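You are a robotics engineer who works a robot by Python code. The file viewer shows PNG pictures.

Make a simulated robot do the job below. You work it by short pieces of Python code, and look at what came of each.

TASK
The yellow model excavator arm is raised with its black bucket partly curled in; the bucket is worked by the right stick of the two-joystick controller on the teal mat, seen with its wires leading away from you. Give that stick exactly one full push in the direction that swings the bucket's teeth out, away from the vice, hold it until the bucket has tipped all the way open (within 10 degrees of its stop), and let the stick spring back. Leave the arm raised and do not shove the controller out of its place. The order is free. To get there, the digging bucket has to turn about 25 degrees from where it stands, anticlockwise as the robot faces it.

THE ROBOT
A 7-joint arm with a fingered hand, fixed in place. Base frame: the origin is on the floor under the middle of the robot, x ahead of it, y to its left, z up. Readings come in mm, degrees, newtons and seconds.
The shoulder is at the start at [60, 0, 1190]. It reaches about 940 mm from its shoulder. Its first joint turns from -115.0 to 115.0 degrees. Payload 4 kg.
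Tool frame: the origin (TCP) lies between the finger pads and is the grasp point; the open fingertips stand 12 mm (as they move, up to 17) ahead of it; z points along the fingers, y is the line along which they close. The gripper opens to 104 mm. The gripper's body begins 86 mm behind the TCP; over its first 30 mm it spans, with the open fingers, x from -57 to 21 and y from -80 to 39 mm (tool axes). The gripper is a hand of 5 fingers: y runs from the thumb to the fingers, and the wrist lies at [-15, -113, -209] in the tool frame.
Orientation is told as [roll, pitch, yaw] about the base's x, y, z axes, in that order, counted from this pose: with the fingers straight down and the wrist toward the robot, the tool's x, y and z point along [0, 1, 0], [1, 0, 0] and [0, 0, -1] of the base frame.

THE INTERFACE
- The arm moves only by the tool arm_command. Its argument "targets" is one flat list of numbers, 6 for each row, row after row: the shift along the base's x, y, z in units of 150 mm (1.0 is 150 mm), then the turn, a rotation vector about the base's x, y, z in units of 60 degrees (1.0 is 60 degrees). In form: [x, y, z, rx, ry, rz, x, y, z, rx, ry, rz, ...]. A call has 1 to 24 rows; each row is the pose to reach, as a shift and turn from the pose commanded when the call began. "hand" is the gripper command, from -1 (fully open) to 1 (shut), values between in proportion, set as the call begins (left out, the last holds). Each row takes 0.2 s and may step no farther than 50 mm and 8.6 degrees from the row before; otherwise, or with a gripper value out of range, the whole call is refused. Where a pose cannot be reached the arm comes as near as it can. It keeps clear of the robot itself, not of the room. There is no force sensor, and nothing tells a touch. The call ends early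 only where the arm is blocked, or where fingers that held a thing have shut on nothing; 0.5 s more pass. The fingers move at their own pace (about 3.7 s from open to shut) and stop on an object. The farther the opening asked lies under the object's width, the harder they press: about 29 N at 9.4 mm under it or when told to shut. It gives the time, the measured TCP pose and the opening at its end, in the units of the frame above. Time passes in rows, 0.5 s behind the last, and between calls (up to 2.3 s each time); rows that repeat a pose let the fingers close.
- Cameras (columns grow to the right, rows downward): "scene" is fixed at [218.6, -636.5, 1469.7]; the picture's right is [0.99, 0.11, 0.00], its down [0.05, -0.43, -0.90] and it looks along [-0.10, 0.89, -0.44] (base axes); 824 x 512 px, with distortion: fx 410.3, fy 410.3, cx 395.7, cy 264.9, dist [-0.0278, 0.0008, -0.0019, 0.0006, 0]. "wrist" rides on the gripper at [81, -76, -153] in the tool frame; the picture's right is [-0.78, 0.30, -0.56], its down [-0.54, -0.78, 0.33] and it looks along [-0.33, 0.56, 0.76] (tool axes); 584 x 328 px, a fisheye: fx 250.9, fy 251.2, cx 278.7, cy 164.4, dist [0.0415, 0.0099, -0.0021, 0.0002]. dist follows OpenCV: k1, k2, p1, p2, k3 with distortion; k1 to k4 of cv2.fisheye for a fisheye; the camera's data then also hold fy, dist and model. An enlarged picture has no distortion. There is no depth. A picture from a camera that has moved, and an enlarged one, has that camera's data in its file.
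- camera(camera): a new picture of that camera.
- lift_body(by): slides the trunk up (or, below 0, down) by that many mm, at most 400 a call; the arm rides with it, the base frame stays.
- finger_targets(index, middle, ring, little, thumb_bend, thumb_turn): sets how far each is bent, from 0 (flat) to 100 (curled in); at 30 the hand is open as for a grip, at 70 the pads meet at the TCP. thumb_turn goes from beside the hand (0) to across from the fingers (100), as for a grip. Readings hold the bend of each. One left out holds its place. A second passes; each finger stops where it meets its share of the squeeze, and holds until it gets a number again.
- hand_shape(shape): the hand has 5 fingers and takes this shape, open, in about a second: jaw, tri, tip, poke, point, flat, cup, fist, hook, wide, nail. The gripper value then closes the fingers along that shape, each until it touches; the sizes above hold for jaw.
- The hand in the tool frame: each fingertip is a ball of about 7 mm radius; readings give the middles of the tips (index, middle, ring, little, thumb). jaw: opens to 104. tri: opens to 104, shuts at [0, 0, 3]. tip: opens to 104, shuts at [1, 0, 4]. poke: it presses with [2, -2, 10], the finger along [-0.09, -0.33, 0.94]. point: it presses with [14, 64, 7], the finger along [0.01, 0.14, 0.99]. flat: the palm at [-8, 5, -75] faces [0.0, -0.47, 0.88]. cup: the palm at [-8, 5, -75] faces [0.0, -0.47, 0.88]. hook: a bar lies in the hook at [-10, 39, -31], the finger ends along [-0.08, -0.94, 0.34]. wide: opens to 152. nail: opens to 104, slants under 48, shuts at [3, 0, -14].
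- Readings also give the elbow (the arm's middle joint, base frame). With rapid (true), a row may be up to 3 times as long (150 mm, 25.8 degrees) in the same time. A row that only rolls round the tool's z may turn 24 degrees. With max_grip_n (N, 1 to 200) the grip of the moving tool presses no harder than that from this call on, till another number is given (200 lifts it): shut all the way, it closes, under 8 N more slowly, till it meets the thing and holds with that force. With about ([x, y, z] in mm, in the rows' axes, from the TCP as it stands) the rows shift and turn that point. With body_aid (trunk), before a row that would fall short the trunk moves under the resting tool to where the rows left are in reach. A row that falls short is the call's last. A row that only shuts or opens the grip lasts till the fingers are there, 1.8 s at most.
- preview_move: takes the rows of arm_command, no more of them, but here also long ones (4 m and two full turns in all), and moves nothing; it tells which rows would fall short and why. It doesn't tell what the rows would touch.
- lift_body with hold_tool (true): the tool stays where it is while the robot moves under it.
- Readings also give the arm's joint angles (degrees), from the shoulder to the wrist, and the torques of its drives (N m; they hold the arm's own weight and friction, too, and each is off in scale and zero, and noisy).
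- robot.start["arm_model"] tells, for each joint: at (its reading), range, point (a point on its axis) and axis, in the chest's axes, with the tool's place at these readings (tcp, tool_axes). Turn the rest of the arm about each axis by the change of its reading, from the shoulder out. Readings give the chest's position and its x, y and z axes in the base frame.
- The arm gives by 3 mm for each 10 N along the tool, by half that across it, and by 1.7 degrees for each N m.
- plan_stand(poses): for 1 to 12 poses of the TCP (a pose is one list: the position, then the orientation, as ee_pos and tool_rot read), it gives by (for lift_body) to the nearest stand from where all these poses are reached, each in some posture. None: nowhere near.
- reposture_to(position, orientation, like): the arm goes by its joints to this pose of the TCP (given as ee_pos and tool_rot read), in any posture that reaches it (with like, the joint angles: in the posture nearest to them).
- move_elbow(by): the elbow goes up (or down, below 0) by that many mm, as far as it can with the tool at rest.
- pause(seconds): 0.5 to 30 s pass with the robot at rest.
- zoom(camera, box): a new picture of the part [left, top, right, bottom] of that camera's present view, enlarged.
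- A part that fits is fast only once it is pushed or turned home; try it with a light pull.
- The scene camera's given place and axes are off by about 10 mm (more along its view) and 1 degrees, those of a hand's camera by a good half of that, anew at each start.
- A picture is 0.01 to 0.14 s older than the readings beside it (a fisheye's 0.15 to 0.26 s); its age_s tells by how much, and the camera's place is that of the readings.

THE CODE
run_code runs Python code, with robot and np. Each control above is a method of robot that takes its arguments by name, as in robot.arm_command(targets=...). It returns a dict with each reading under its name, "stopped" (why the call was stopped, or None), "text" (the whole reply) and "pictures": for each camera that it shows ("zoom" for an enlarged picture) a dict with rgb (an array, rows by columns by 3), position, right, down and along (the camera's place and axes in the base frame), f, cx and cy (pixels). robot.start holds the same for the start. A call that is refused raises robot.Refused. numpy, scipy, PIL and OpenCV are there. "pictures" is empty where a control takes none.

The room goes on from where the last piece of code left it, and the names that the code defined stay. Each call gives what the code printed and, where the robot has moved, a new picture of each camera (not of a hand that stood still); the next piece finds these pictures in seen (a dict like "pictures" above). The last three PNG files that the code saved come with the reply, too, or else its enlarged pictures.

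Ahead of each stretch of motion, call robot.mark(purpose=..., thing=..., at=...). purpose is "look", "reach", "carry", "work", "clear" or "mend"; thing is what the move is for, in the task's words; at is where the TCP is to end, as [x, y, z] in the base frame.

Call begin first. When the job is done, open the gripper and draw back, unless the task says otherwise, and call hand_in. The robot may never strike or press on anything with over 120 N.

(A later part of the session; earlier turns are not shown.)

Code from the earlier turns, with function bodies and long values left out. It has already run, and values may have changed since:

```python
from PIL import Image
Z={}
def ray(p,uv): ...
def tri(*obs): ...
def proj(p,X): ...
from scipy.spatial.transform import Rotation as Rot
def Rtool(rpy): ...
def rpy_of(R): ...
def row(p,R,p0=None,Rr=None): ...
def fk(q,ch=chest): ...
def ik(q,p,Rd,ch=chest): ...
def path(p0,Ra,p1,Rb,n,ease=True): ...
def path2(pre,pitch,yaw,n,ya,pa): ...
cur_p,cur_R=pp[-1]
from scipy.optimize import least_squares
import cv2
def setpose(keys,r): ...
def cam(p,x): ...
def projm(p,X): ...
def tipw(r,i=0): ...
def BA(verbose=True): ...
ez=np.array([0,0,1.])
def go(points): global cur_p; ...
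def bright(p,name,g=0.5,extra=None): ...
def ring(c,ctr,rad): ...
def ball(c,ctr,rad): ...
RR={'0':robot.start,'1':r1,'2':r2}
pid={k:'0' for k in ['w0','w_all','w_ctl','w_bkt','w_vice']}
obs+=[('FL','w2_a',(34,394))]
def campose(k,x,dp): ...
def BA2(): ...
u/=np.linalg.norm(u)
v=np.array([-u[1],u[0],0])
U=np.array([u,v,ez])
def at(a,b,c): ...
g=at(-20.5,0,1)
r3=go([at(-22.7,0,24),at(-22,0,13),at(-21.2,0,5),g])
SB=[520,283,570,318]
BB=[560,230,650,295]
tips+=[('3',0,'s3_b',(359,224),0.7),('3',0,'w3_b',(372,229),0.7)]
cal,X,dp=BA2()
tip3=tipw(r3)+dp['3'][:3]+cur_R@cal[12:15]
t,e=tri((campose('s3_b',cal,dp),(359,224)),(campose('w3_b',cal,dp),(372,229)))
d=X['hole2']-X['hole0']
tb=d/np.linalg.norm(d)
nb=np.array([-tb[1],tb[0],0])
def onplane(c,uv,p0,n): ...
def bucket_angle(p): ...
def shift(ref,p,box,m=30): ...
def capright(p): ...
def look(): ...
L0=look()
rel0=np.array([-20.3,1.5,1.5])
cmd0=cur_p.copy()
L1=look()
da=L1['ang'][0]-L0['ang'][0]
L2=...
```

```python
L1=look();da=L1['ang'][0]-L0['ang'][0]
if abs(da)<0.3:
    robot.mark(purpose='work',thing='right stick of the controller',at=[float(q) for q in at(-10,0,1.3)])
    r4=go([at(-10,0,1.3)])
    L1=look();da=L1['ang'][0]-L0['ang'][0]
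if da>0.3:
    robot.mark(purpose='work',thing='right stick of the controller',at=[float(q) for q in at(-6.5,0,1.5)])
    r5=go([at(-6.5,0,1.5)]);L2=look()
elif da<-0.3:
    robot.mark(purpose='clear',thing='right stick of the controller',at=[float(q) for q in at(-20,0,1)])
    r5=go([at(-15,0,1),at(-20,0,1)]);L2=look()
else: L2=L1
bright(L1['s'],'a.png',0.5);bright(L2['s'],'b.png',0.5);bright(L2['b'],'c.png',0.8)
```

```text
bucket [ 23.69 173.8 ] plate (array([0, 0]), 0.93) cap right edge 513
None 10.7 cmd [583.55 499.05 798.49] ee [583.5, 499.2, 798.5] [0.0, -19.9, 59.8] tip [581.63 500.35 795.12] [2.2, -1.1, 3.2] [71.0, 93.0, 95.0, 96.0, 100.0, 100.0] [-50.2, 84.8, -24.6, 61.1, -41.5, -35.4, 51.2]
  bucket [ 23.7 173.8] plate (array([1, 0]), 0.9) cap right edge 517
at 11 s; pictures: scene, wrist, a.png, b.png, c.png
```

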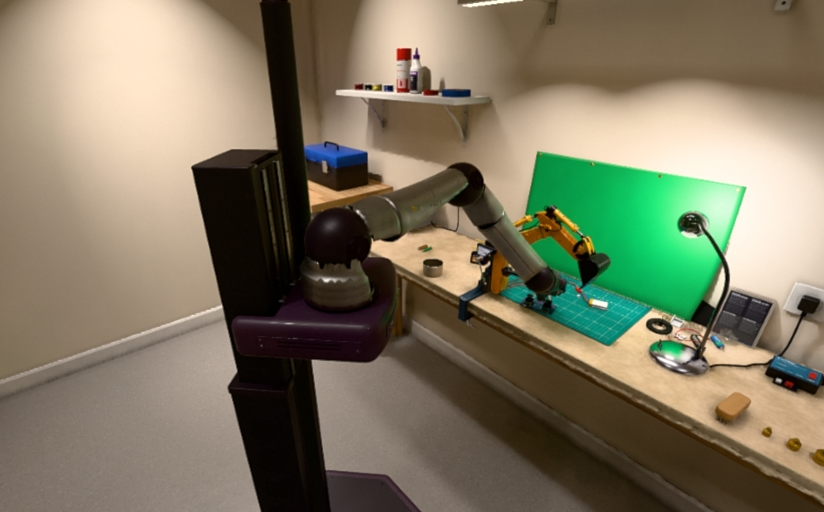

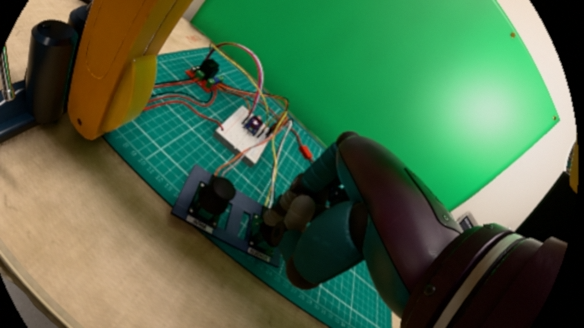

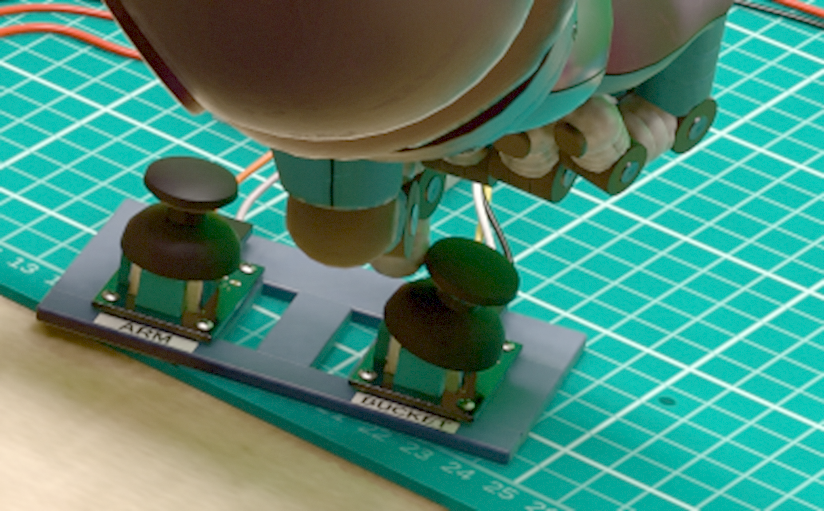

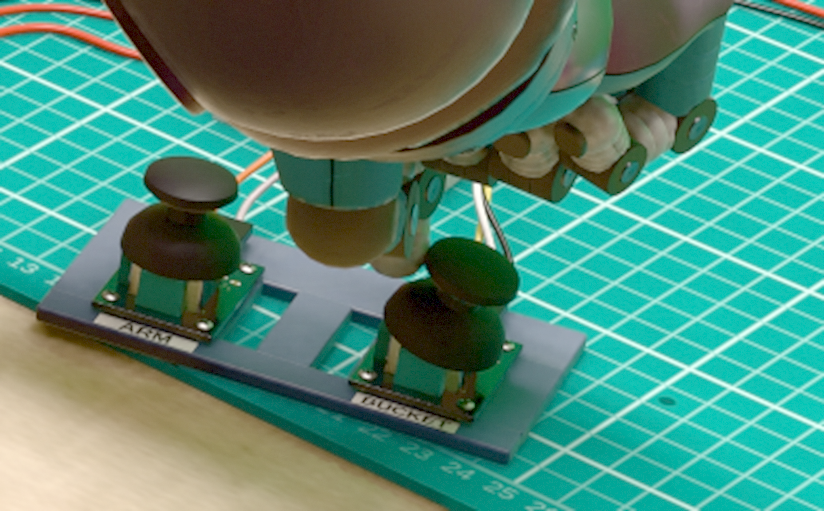

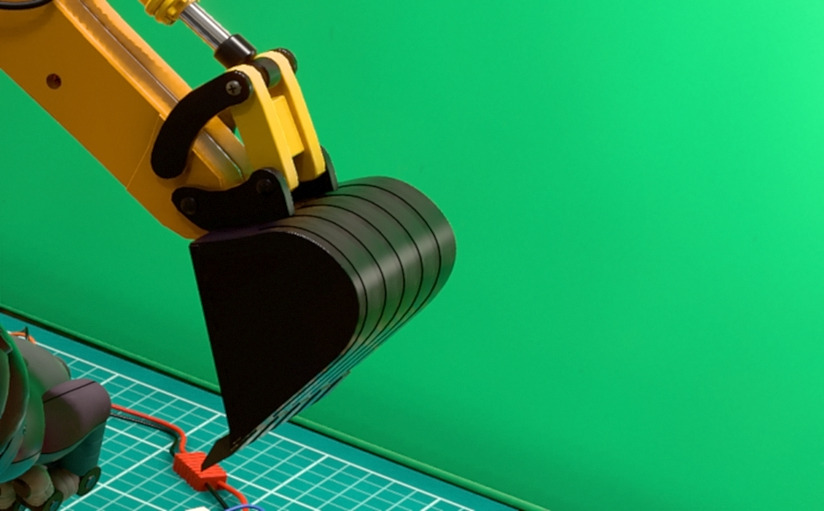

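```python
cs=cam(Z['s3_b'],cal)
def capsil(c,ctr,ax,rad=10,h=3.6):
    e1=np.cross(v,ax);e1/=np.linalg.norm(e1);e2=np.cross(ax,e1)
    Ps=[proj(c,ctr+rad*np.cos(b)*(np.cos(a)*e1+np.sin(a)*e2)+h*np.sin(b)*ax) for a in np.linspace(0,2*np.pi,48) for b in np.linspace(-1.5,1.5,15)]
    return cv2.convexHull(np.array(Ps,np.float32))[:,0]
def stick(c,au,av,L=20):
    ax=Rot.from_rotvec(np.radians(au)*v-np.radians(av)*u).apply(ez);pv=X['capR']-ez*(L+0.3)
    e1=np.cross(v,ax);e1/=np.linalg.norm(e1);e2=np.cross(ax,e1)
    return capsil(c,pv+ax*L,ax),np.array([proj(c,pv+ax*(L-16.5)+12.7*(np.cos(a)*e1+np.sin(a)*e2)) for a in np.linspace(0,2*np.pi,48)])
def crop(p,polys=(),box=(350,210,550,400),k=4,g=0.45):
    l,t,r_,b=box;im=(255*(p['rgb'][t:b,l:r_]/255.)**g).astype(np.uint8);im=cv2.resize(im,None,fx=k,fy=k,interpolation=cv2.INTER_CUBIC)
    for pl_ in polys: cv2.polylines(im,[np.round((np.array(pl_)-[l,t]+0.5)*k*16).astype(np.int32)],True,(255,0,0),1,cv2.LINE_AA,4)
    return im
c0=proj(cs,X['capR']);print('px per mm u,v,z',[proj(cs,X['capR']+d)-c0 for d in U])
Image.fromarray(np.hstack([crop(L0['s'],stick(cs,0,0),k=3),crop(L2['s'],stick(cs,15,-1),k=3)])).save('a.png')
w=robot.zoom(camera='wrist',box=[235,190,315,280])['pictures']['zoom'];bright(w,'b.png',0.5)
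Lx=look()
```

```text
px per mm u,v,z [array([4.7 , 1.35]), array([ 1.38, -2.01]), array([ 0.72, -3.98])]
  bucket [ 23.69 173.8 ] plate (array([1, 0]), 0.9) cap right edge 517
at 11 s; pictures: a.png, b.png
```

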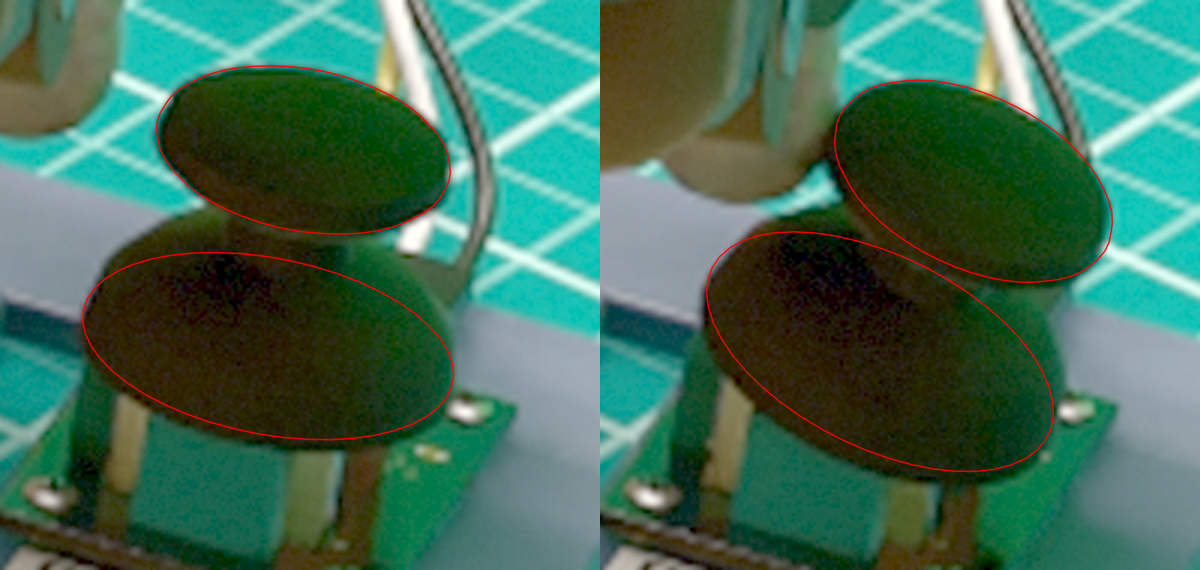

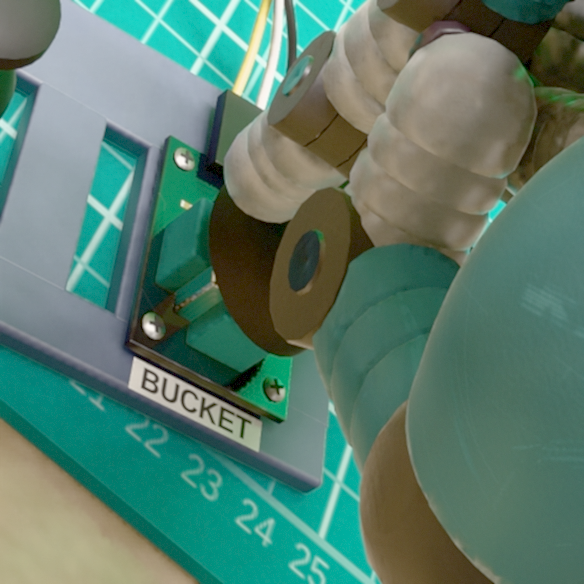

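```python
robot.mark(purpose='reach',thing='right stick of the controller',at=[float(q) for q in at(0.5,-20.5,2.5)])
r6=go([at(-18,-1,1.8),at(-20,-9,2.3),at(-15.5,-17,2.5),at(-7.5,-21.5,2.5),at(0.5,-20.5,2.5)])
L3=look()
Z['w6']=robot.zoom(camera='wrist',box=[210,150,320,260])['pictures']['zoom']
RR['6']=r6;pid['w6']='6';dp['6']=dp['3']
tip6=tipw(r6)+dp['3'][:3]+cur_R@cal[12:15];print(U@(tip6-X['capR']))
c=campose('w6',cal,dp);print({n:proj(c,X[n]) for n in ('sRfl','sRfr','FR','lblB','sLfr')})
bright(Z['w6'],'a.png',0.5,[(q,(255,0,0)) for q in stick(c,0,0)]+[(ball(c,tip6,7),(0,0,255))])
bright(L3['s'],'b.png',0.5,[(q,(255,0,0)) for q in stick(cs,0,0)]+[(ball(cs,tip6,7),(0,0,255))])
```

```text
None 12.8 cmd [582.53 476.04 799.69] ee [581.6, 475.6, 800.8] [0.0, -19.9, 59.8] tip [581.05 478.03 797.53] [1.7, 0.6, 3.7] [71.0, 93.0, 95.0, 96.0, 100.0, 100.0] [-49.9, 83.3, -25.9, 65.5, -40.5, -38.9, 49.6]
  bucket [ 23.67 173.8 ] plate (array([1, 0]), 0.83) cap right edge 592
[  0.56 -19.07   1.3 ]
{'sRfl': array([178.82, 356.92]), 'sRfr': array([276.65, 411.25]), 'FR': array([314.08, 487.84]), 'lblB': array([212.34, 420.6 ]), 'sLfr': array([ -5.06, 256.86])}
at 13 s; pictures: scene, wrist, a.png, b.png
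```

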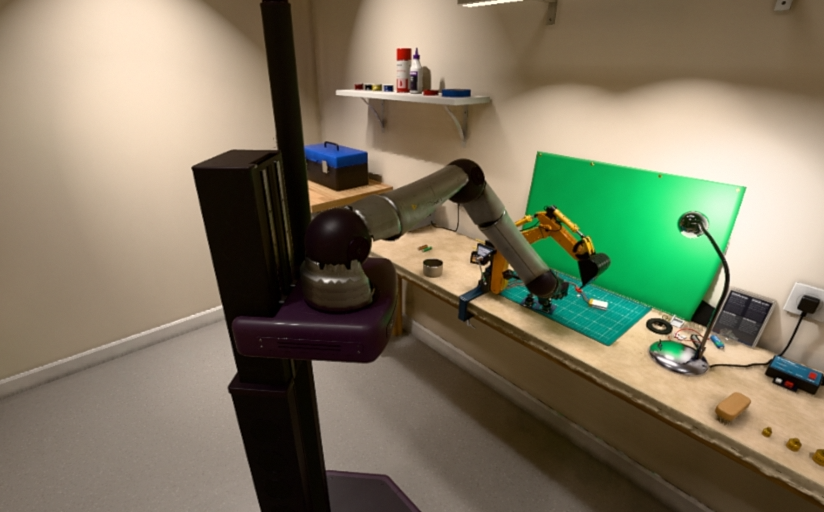

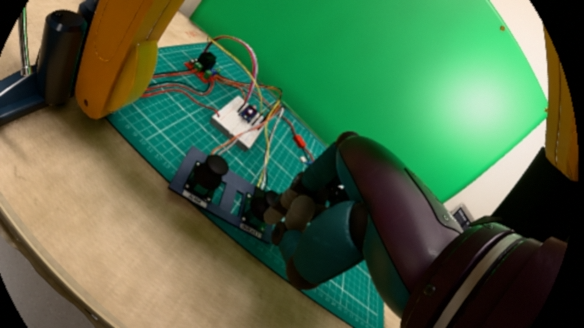

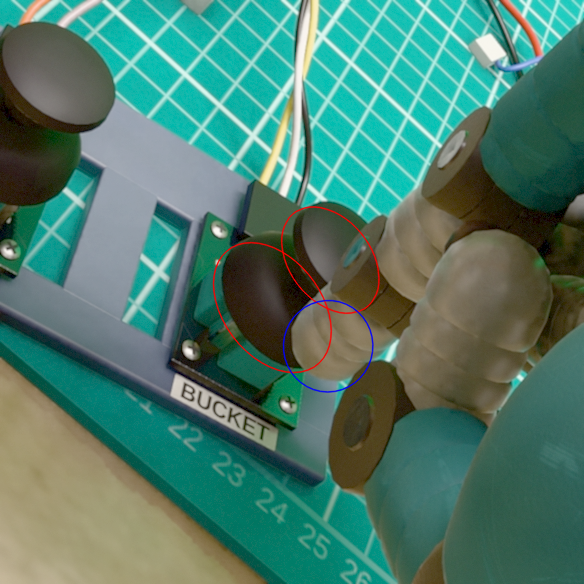

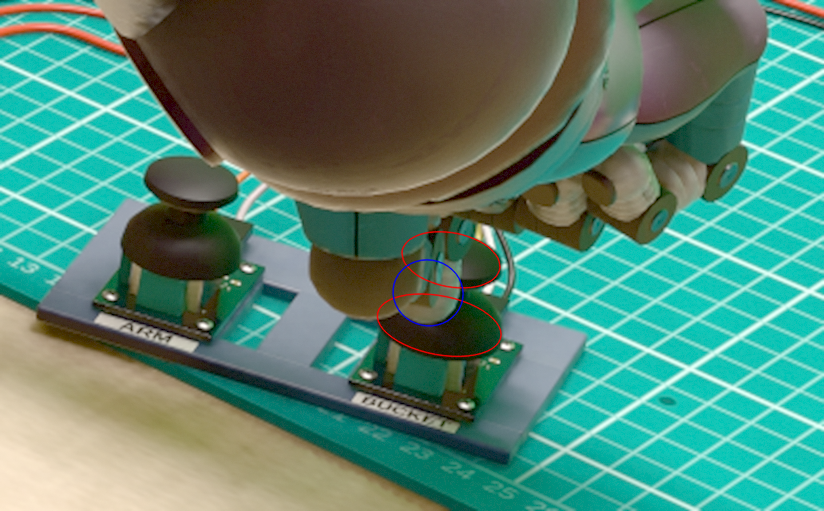

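```python
WB=[210,150,320,260]
robot.mark(purpose='work',thing='right stick of the controller',at=[float(q) for q in at(0.5,-12.5,2.5)])
r7=go([at(0.5,-16,2.5),at(0.5,-12.5,2.5)])
L4=look();da=L4['ang'][0]-L0['ang'][0];W4=robot.zoom(camera='wrist',box=WB)['pictures']['zoom']
if da>0.2:
    robot.mark(purpose='work',thing='right stick of the controller',at=[float(q) for q in at(0.5,-7.5,3)])
    r8=go([at(0.5,-7.5,3)]);L5=look()
elif da<-0.2:
    robot.mark(purpose='clear',thing='right stick of the controller',at=[float(q) for q in at(0.5,-20,4)])
    r8=go([at(0.5,-20,4)]);L5=look()
else: L5=L4
W5=robot.zoom(camera='wrist',box=WB)['pictures']['zoom']
bright({'rgb':np.hstack([W4['rgb'],W5['rgb']])},'a.png',0.5);bright(L5['s'],'b.png',0.5);bright(L5['b'],'c.png',0.8)
```

```text
None 13.8 cmd [586.49 482.99 799.69] ee [585.4, 481.3, 800.6] [0.0, -19.9, 59.8] tip [583.35 482.54 797.85] [2.4, -0.9, 2.6] [71.0, 93.0, 95.0, 96.0, 100.0, 100.0] [-49.7, 83.9, -25.6, 63.6, -41.5, -37.7, 50.8]
  bucket [ 25.42 174.73] plate (array([ 3, -1]), 0.81) cap right edge 599
None 14.7 cmd [588.97 487.34 800.19] ee [589.3, 485.1, 800.4] [0.0, -19.9, 59.8] tip [588.47 487.06 797.46] [1.7, 0.2, 3.2] [71.0, 93.0, 95.0, 96.0, 100.0, 100.0] [-49.4, 84.3, -25.4, 62.1, -42.4, -36.9, 51.7]
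  bucket [ 31.57 178.09] plate (array([20, -6]), 0.73) cap right edge 520
at 15 s; pictures: scene, wrist, a.png, b.png, c.png
```

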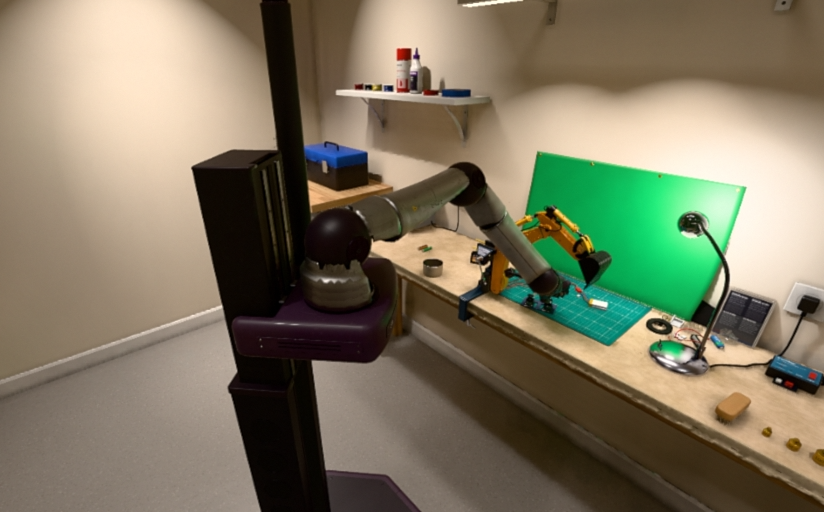

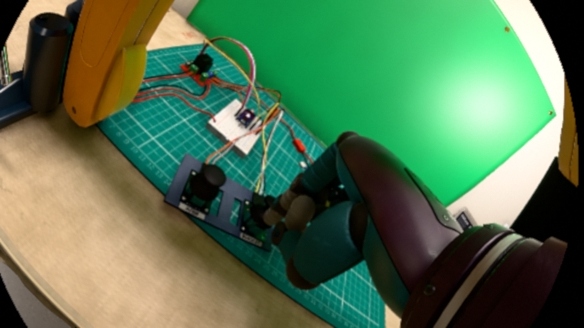

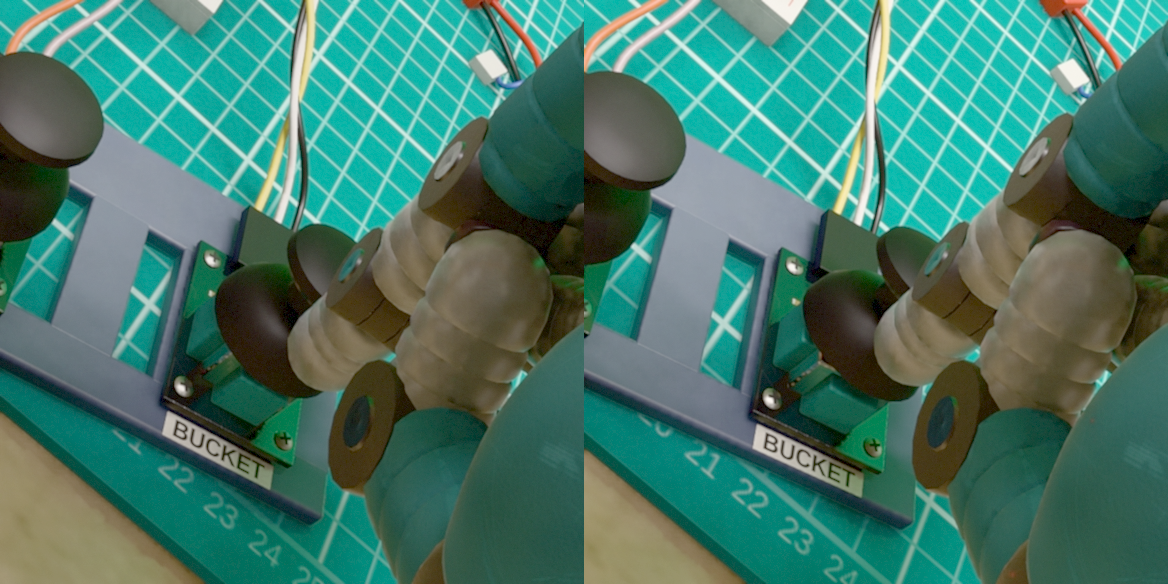

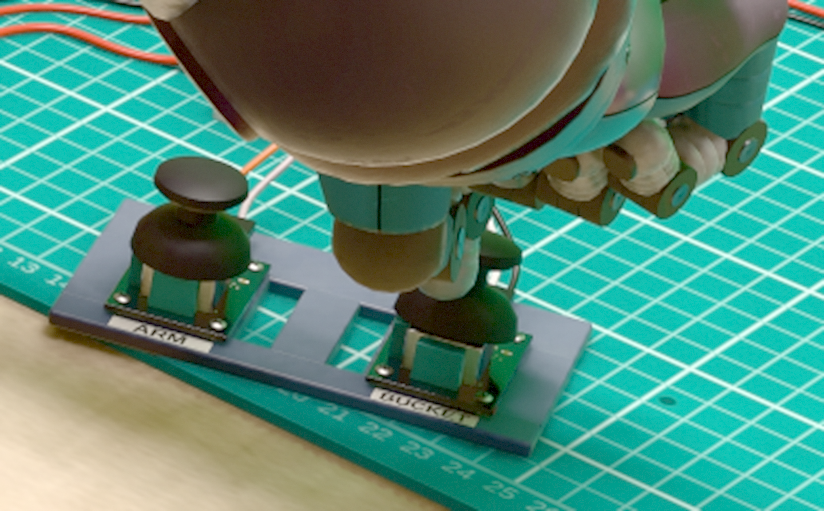

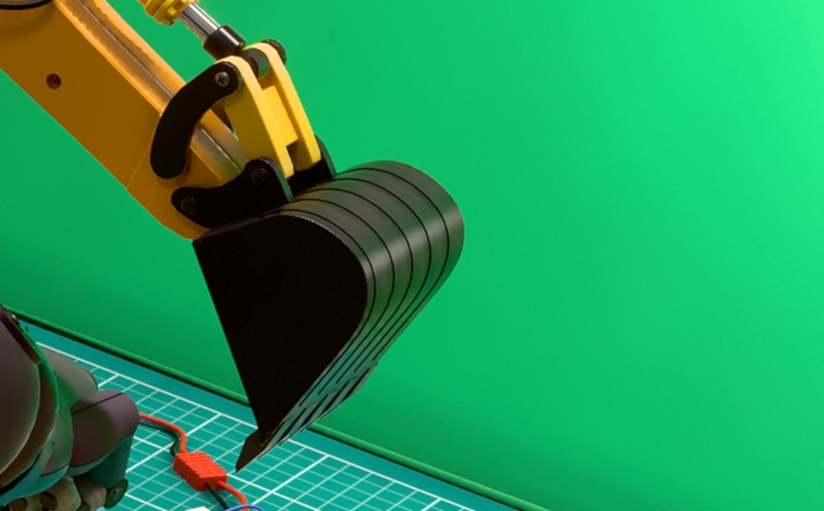

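```python
L6=look();W6=robot.zoom(camera='wrist',box=WB)['pictures']['zoom']
# plate-fixed points (about the cap at rest) -> camera pose in the plate's frame
mod=np.array([[-10.4,-11,-27.8],[10.5,-11.1,-27.8],[-10.4,17.9,-27.8],[22.9,-19.2,-31.3],[-46.15,-10.85,-27.8]])
def fitcam(p,uvs):
    c0=cam(p,cal)
    def mk(x):
        Q=Rot.from_rotvec([0,0,np.radians(x[3])]).as_matrix();c=dict(c0);c['position']=X['capR']+Q@(c0['position']-X['capR'])+x[:3]
        for a in ('right','down','along'): c[a]=Q@c0[a]
        return c
    s=least_squares(lambda x:np.r_[np.concatenate([proj(mk(x),X['capR']+U.T@m)-q for m,q in zip(mod,uvs) if q]),x[2]*0.7],np.zeros(4));print(s.x,s.fun)
    return mk(s.x)
cA=fitcam(Z['w6'],[(191,350),(288,405),(220,230),(324,479),(10,249)])
cB=fitcam(W4,[(183,385),(283,441),(213,259),None,None])
cC=fitcam(W5,[(187,399),(288,447),(211,266),None,None])
bx=(190,190,390,410)
Image.fromarray(np.hstack([crop(Z['w6'],stick(cA,0,0),bx,3),crop(W4,stick(cB,0,13),bx,3),crop(W5,stick(cC,2,19),bx,3)])).save('a.png')
Image.fromarray(np.hstack([crop(Z['w6'],(),bx,3),crop(W4,(),bx,3),crop(W6,(),bx,3)])).save('b.png')
bright(L6['b'],'c.png',0.8)
```

```text
bucket [ 48.87 189.06] plate (array([26, -8]), 0.72) cap right edge 523
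[-2.55 -0.38  0.13  0.39] [-0.25 -0.15 -0.98 -1.34 -0.26 -0.31  0.81  1.49  0.63  0.26  0.09]
[-2.75  0.03 -1.01  0.47] [ 0.01  0.83 -0.59 -0.78  0.56 -0.03 -0.71]
[-4.62 -1.87 -0.89 -2.62] [ 0.46 -0.3  -0.3   0.05 -0.24  0.32 -0.62]
at 16 s; pictures: a.png, b.png, c.png
```

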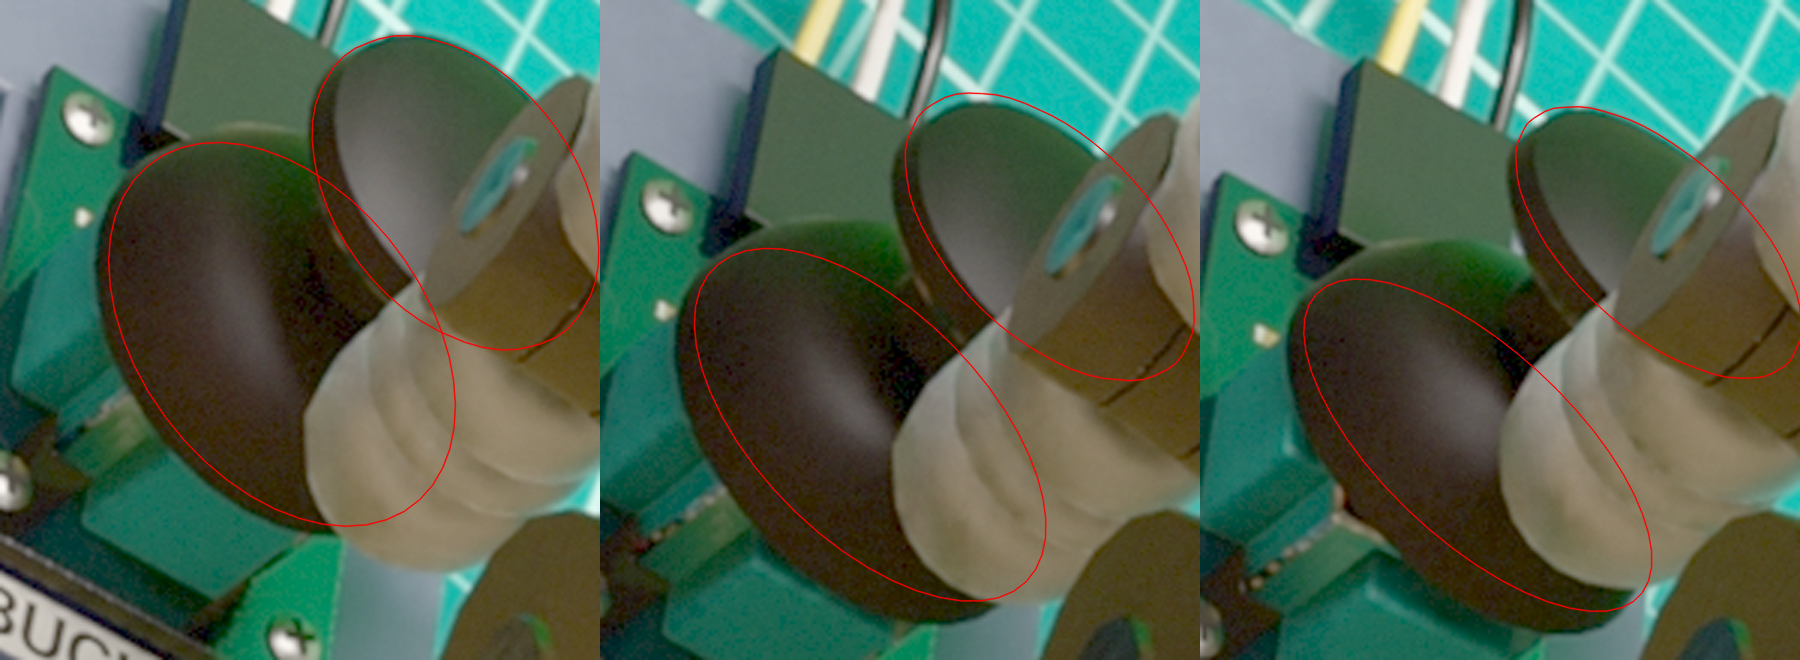

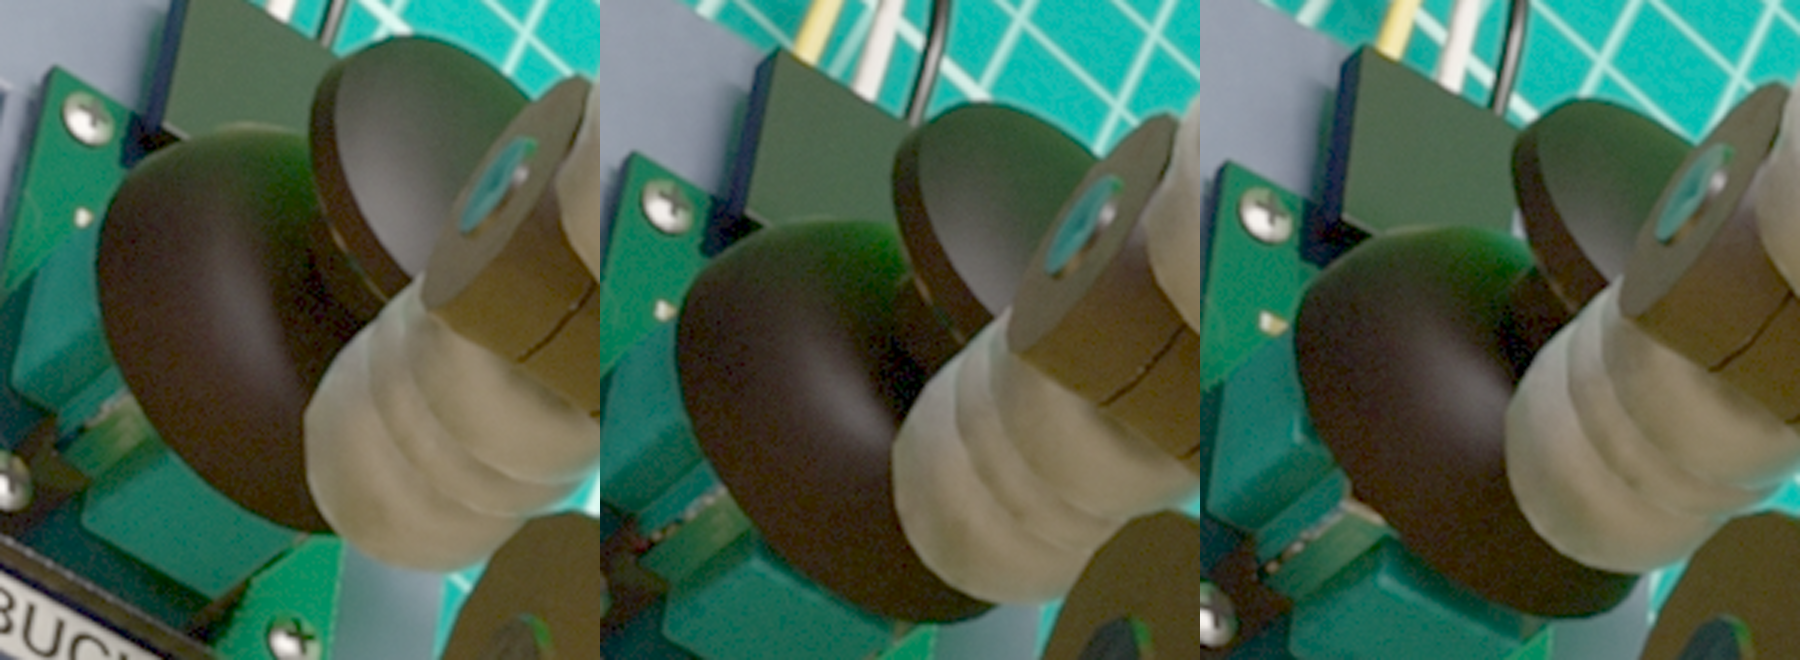

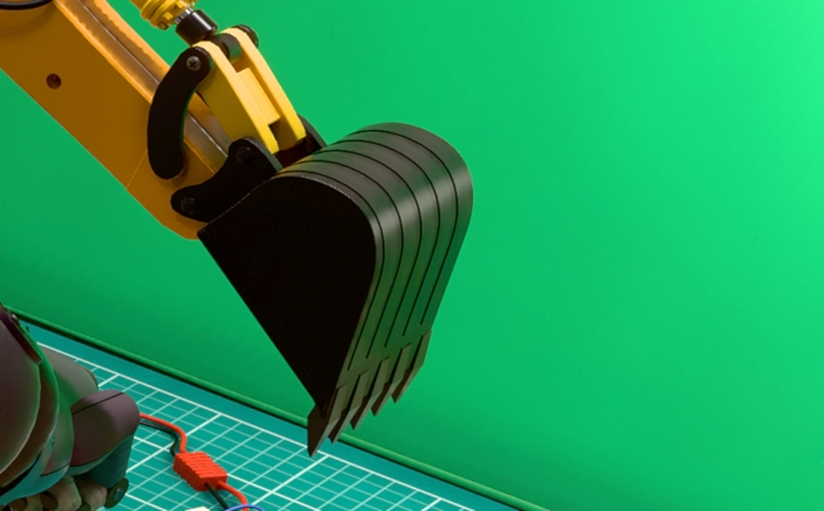

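```python
L7=look();rz=robot.zoom(camera='wrist',box=WB);W7=rz['pictures']['zoom'];print(rz['text'][:300])
W7c=robot.zoom(camera='wrist',box=[236,188,292,248])['pictures']['zoom']
W7w=robot.zoom(camera='wrist',box=[158,140,298,270])['pictures']['zoom']
bright({'rgb':np.hstack([W7c['rgb'],W7w['rgb']])},'a.png',0.45)
bx=(350,210,610,470)
Image.fromarray(np.hstack([crop(L3['s'],(),bx,2),crop(L4['s'],(),bx,2),crop(L7['s'],(),bx,2)])).save('b.png')
bright(L7['s'],'c.png',0.5)
```

```text
bucket [ 48.87 189.06] plate (array([26, -8]), 0.72) cap right edge 523
5.00 times; it has an f, cx and cy of its own
at 16 s; pictures: a.png, b.png, c.png
```

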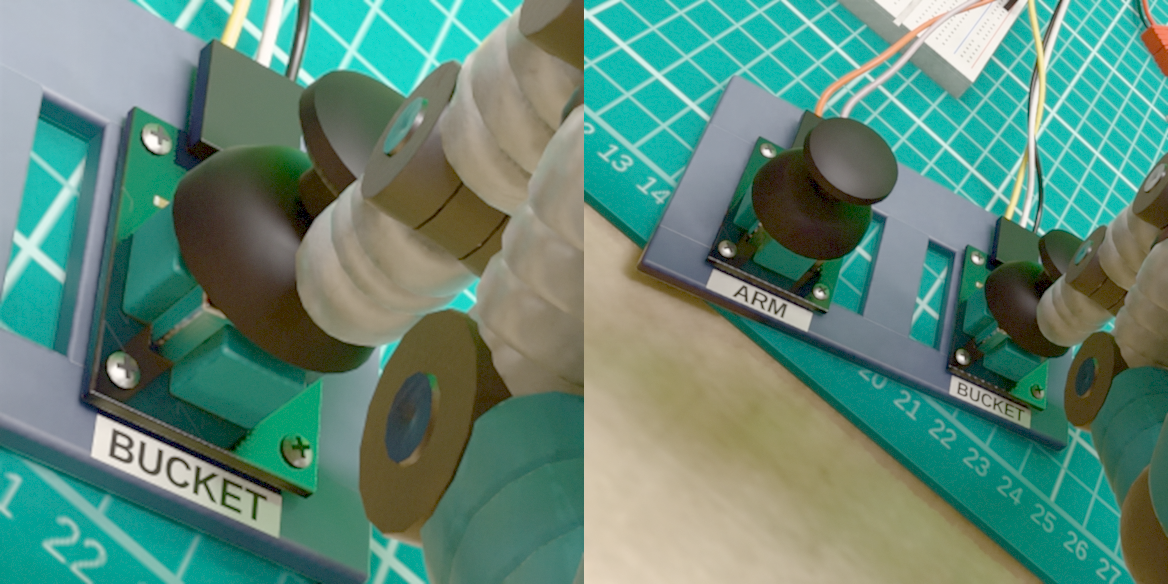

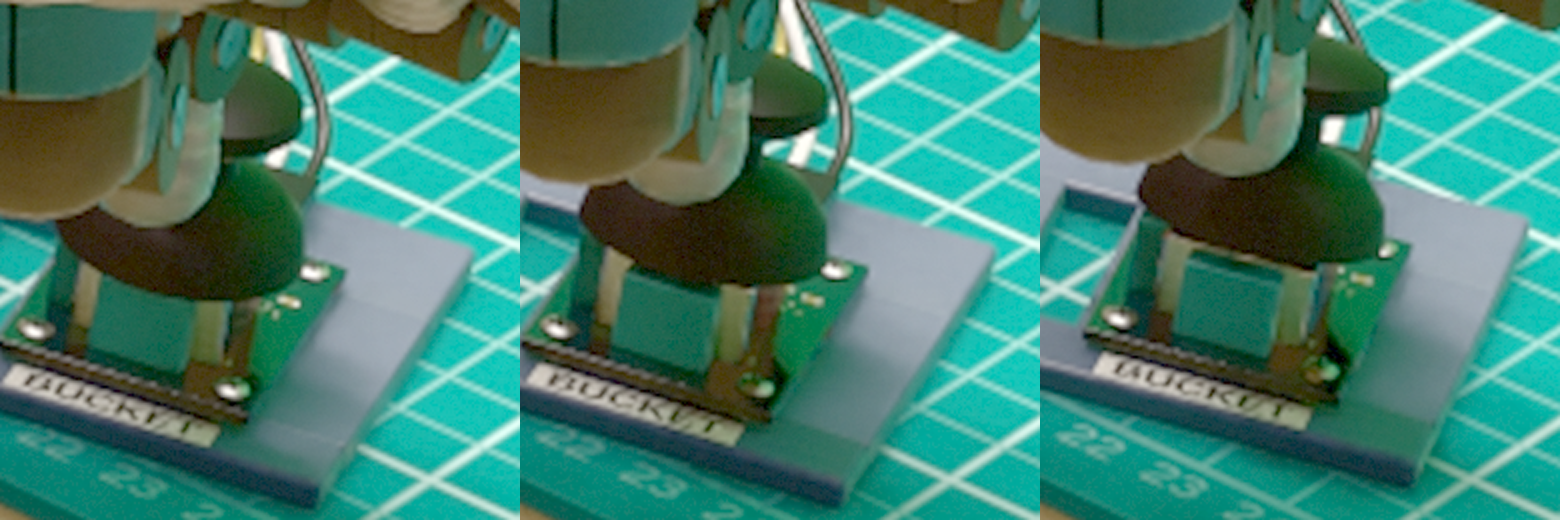

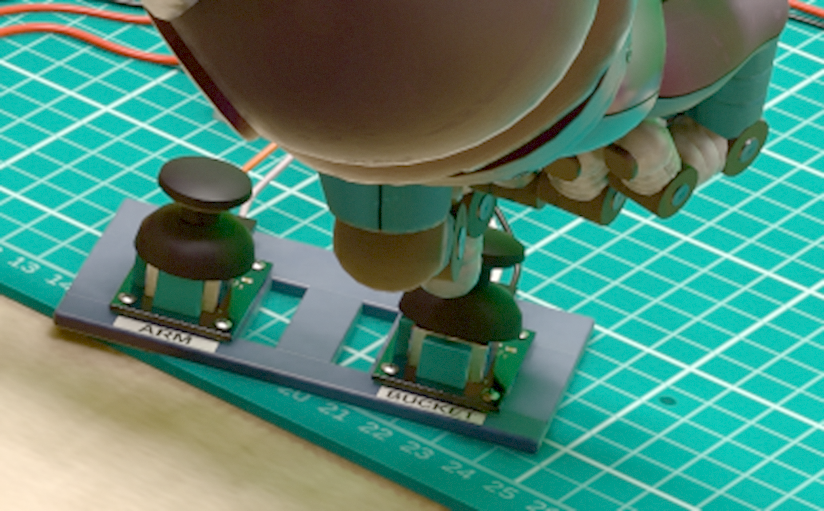

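```python
def grid(im,box,k,step=10):
    l,t,r_,b=box;im=im.copy()
    for x in range(l,r_,step):
        for y in range(t,b,step): cv2.circle(im,(int((x-l+0.5)*k),int((y-t+0.5)*k)),1,(255,255,0),-1)
        if x%20==0: cv2.putText(im,str(x),(int((x-l)*k)-10,12),0,0.4,(255,0,0),1)
    for y in range(t,b,step):
        if y%20==0: cv2.putText(im,str(y),(0,int((y-t+0.5)*k)+4),0,0.4,(255,0,0),1)
    return im
# plate pose now, from the scene camera
ref={'FL':(37,310),'BL':(127,199),'BR':(586,333),'FR':(508,453)}
now={'FL':(54,313),'BL':(127,199),'BR':(595,319),'FR':(538,441),'sLfl':(127,300),'sLfr':(222,325),'sRfl':(389,369),'sRfr':(492,395)}
def platecam(c0,x):
    Q=Rot.from_rotvec(U.T@np.radians(x[3:6])).as_matrix().T;c=dict(c0);c['position']=X['capR']+Q@(c0['position']-X['capR']-U.T@x[:3])
    for a in ('right','down','along'): c[a]=Q@c0[a]
    return c
s=least_squares(lambda x:np.r_[np.concatenate([proj(platecam(cs,x),X[k])-q for k,q in now.items()]),x[2]*2,x[3],x[4]],np.zeros(6));print(s.x,s.fun)
cS=platecam(cs,s.x)
cD=fitcam(W7c,[(122,370),(298,450),(157,139),None,None])
def rings(c,au,av,L=20,Rd=13,hd=17.2,Rc=9.9,hc=0.3):
    Q=Rot.from_rotvec(np.radians(au)*v-np.radians(av)*u);ax,e1,e2=Q.apply([ez,u,v]);pv=X['capR']-ez*L
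    A=np.linspace(0,2*np.pi,120)
    return [np.array([proj(c,pv+ax*h+r_*(np.cos(a)*e1+np.sin(a)*e2)) for a in A]) for h,r_ in ((L-hd,Rd),(L+hc,Rc))]
bx=(370,220,530,370)
Image.fromarray(np.vstack([np.hstack([grid(crop(L0['s'],rings(cs,0,0),bx,4),bx,4),grid(crop(L2['s'],rings(cs,14.5,-1),bx,4),bx,4)]),np.hstack([grid(crop(L7['s'],rings(cS,2,20),bx,4),bx,4),grid(crop(L7['s'],rings(cS,2,25),bx,4),bx,4)])])).save('a.png')
bx=(140,50,440,400)
Image.fromarray(np.hstack([crop(W7c,rings(cD,2,20),bx,2),crop(W7c,rings(cD,2,25),bx,2)])).save('b.png')
Image.fromarray(crop(Z['w6'],rings(cA,0,0),(190,190,390,410),3)).save('c.png')
```

```text
[ 2.45  6.03  0.12  0.23 -0.08  4.06] [ 0.55  1.91 -1.73 -0.05  1.3   0.48 -0.92  0.74  0.66 -1.22  1.72 -0.58
  1.36 -0.68 -2.92 -0.5   0.24  0.23 -0.08]
[-5.63 -2.67 -1.41 -4.01] [ 0.99  0.36 -1.16  0.02  0.1  -0.38 -0.99]
at 16 s; pictures: a.png, b.png, c.png
```

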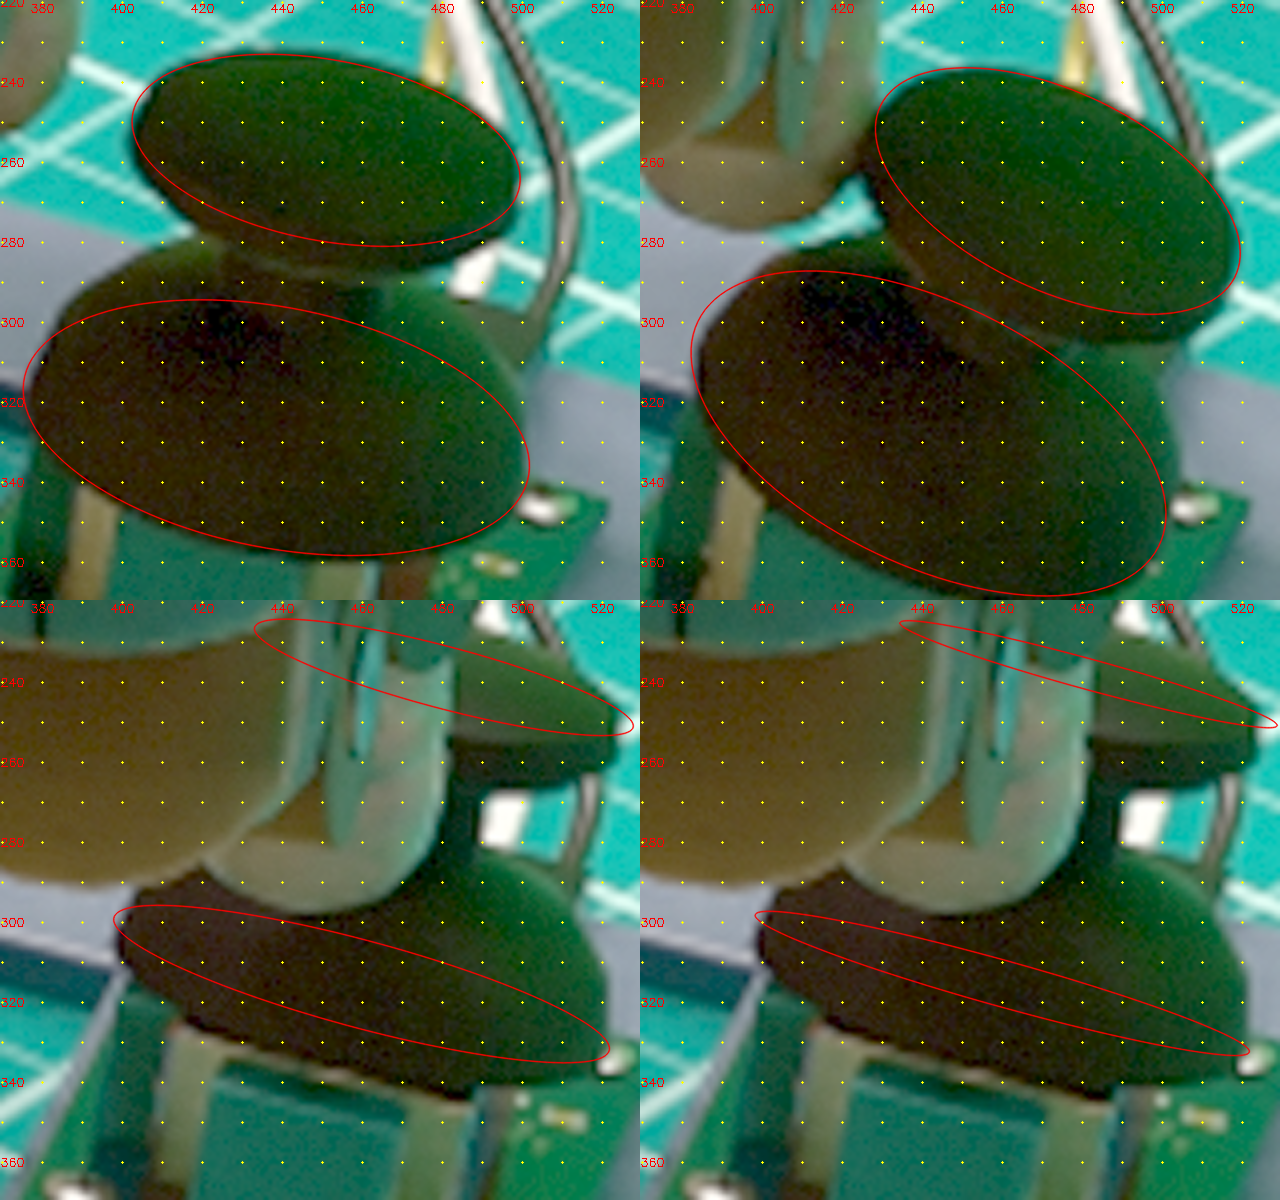

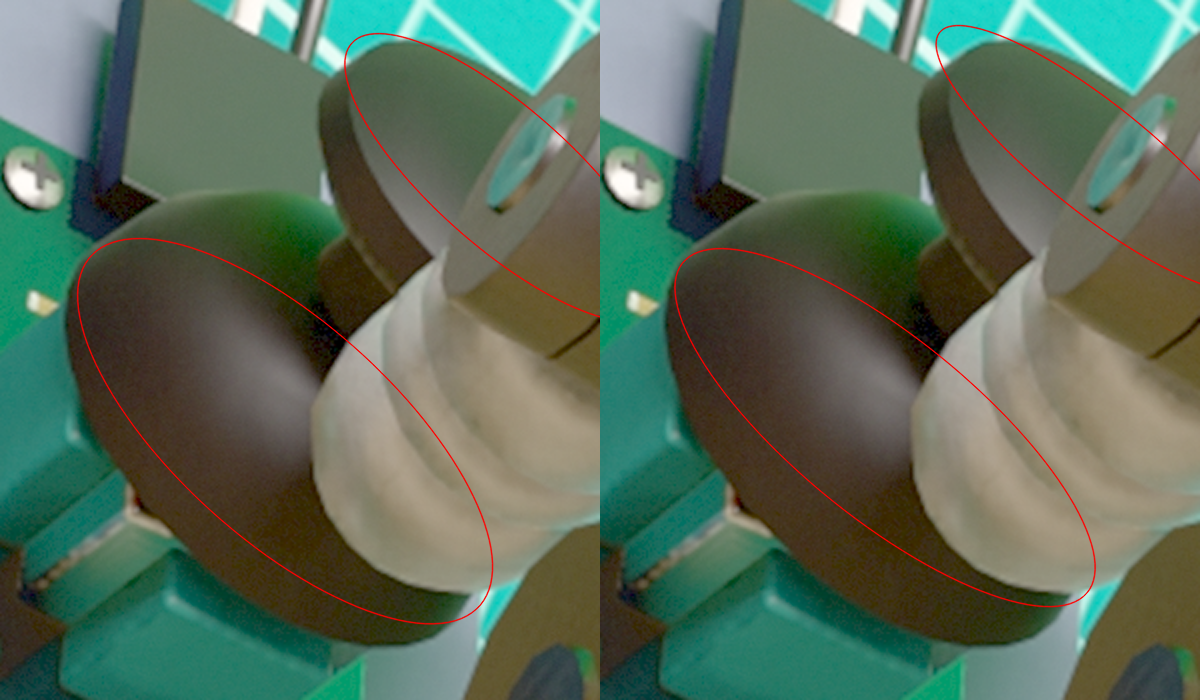

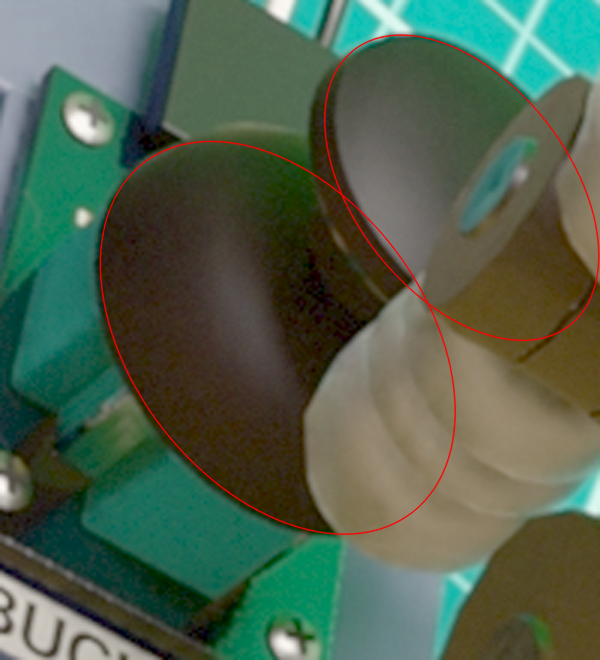

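```python
t,e=tri((cS,(450,266)),(cD,(363,280)));print('tip in plate frame',U@(t-X['capR']),e)
dip,e=tri((cS,(478,222)),(cD,(405,127)));print('dip?',U@(dip-X['capR']),e)
# outline points picked from the enlarged crops (picture pixels)
def px(pts_,box,k): return [np.array(q)/k+box[:2]-0.5 for q in pts_]
bw=np.array((140,50));b6=np.array((190,190))
data=[('now',cD,1,px([(349,95),(356,135),(378,187),(405,228),(430,256),(360,55),(395,41)],bw,2)),
('now',cD,0,px([(67,330),(80,405),(110,467),(170,540),(240,597),(320,637),(380,646),(440,630)],bw,2)),
('rest',cA,1,px([(335,105),(345,165),(375,228),(412,275),(350,58),(400,36),(460,52),(520,98)],b6,3)),
('rest',cA,0,px([(97,280),(112,355),(150,425),(210,487),(270,520),(320,531)],b6,3)),
('now',cS,0,[(400,310),(410,321),(430,329),(450,335.5),(470,340),(500,341),(515,338)]),
('now',cS,1,[(485,253.5),(500,255),(515,254.5),(523,250)]),
('rest',cs,0,[(378,325),(390,342),(410,352.5),(430,358),(450,360),(470,359.5),(490,353),(500,340)])]
def dist(poly,q):
    a=poly[:-1];b=poly[1:];tt=np.clip(((q-a)*(b-a)).sum(1)/((b-a)**2).sum(1),0,1);pr=a+(b-a)*tt[:,None];dd=np.linalg.norm(pr-q,axis=1)
    return dd.min()*(1 if cv2.pointPolygonTest(poly.astype(np.float32),(float(q[0]),float(q[1])),False)<0 else -1)
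def rs(x):
    e=[]
    for st,c,i,ps in data:
        rg=rings(c,*(x[:2] if st=='now' else (0,0)),*x[2:])[i];sc=np.linalg.norm(c['position']-X['capR'])/c['f']
        e+=[dist(rg,np.array(q,float))*sc/0.15 for q in ps]
    return np.r_[e,(x[2]-20)/2,(x[5]-9.7)/0.3]
s2=least_squares(rs,[1,18,20,13,17.2,9.7,0.5]);print('au,av,L,Rd,hd,Rc,hc',s2.x,np.sqrt(np.diag(np.linalg.inv(s2.jac.T@s2.jac))),np.abs(s2.fun).max())
bx=(140,50,480,400);bs=(370,200,545,375)
Image.fromarray(np.hstack([crop(W7c,rings(cD,*s2.x)+[ball(cD,t,6.8)],bx,2),crop(L7['s'],rings(cS,*s2.x)+[ball(cS,t,6.8)],bs,4)])).save('a.png')
```

```text
tip in plate frame [ -2.29 -11.98   0.68] [0.7716240413169867, 0.771624041317007]
dip? [-0.4   5.25  3.33] [0.5532652045908367, 0.5532652045909736]
au,av,L,Rd,hd,Rc,hc [ 0.25 12.09 21.17 12.59 18.15  9.61  0.68] [0.14 0.49 0.79 0.08 0.08 0.05 0.07] 2.289342124590469
at 16 s; pictures: a.png
```

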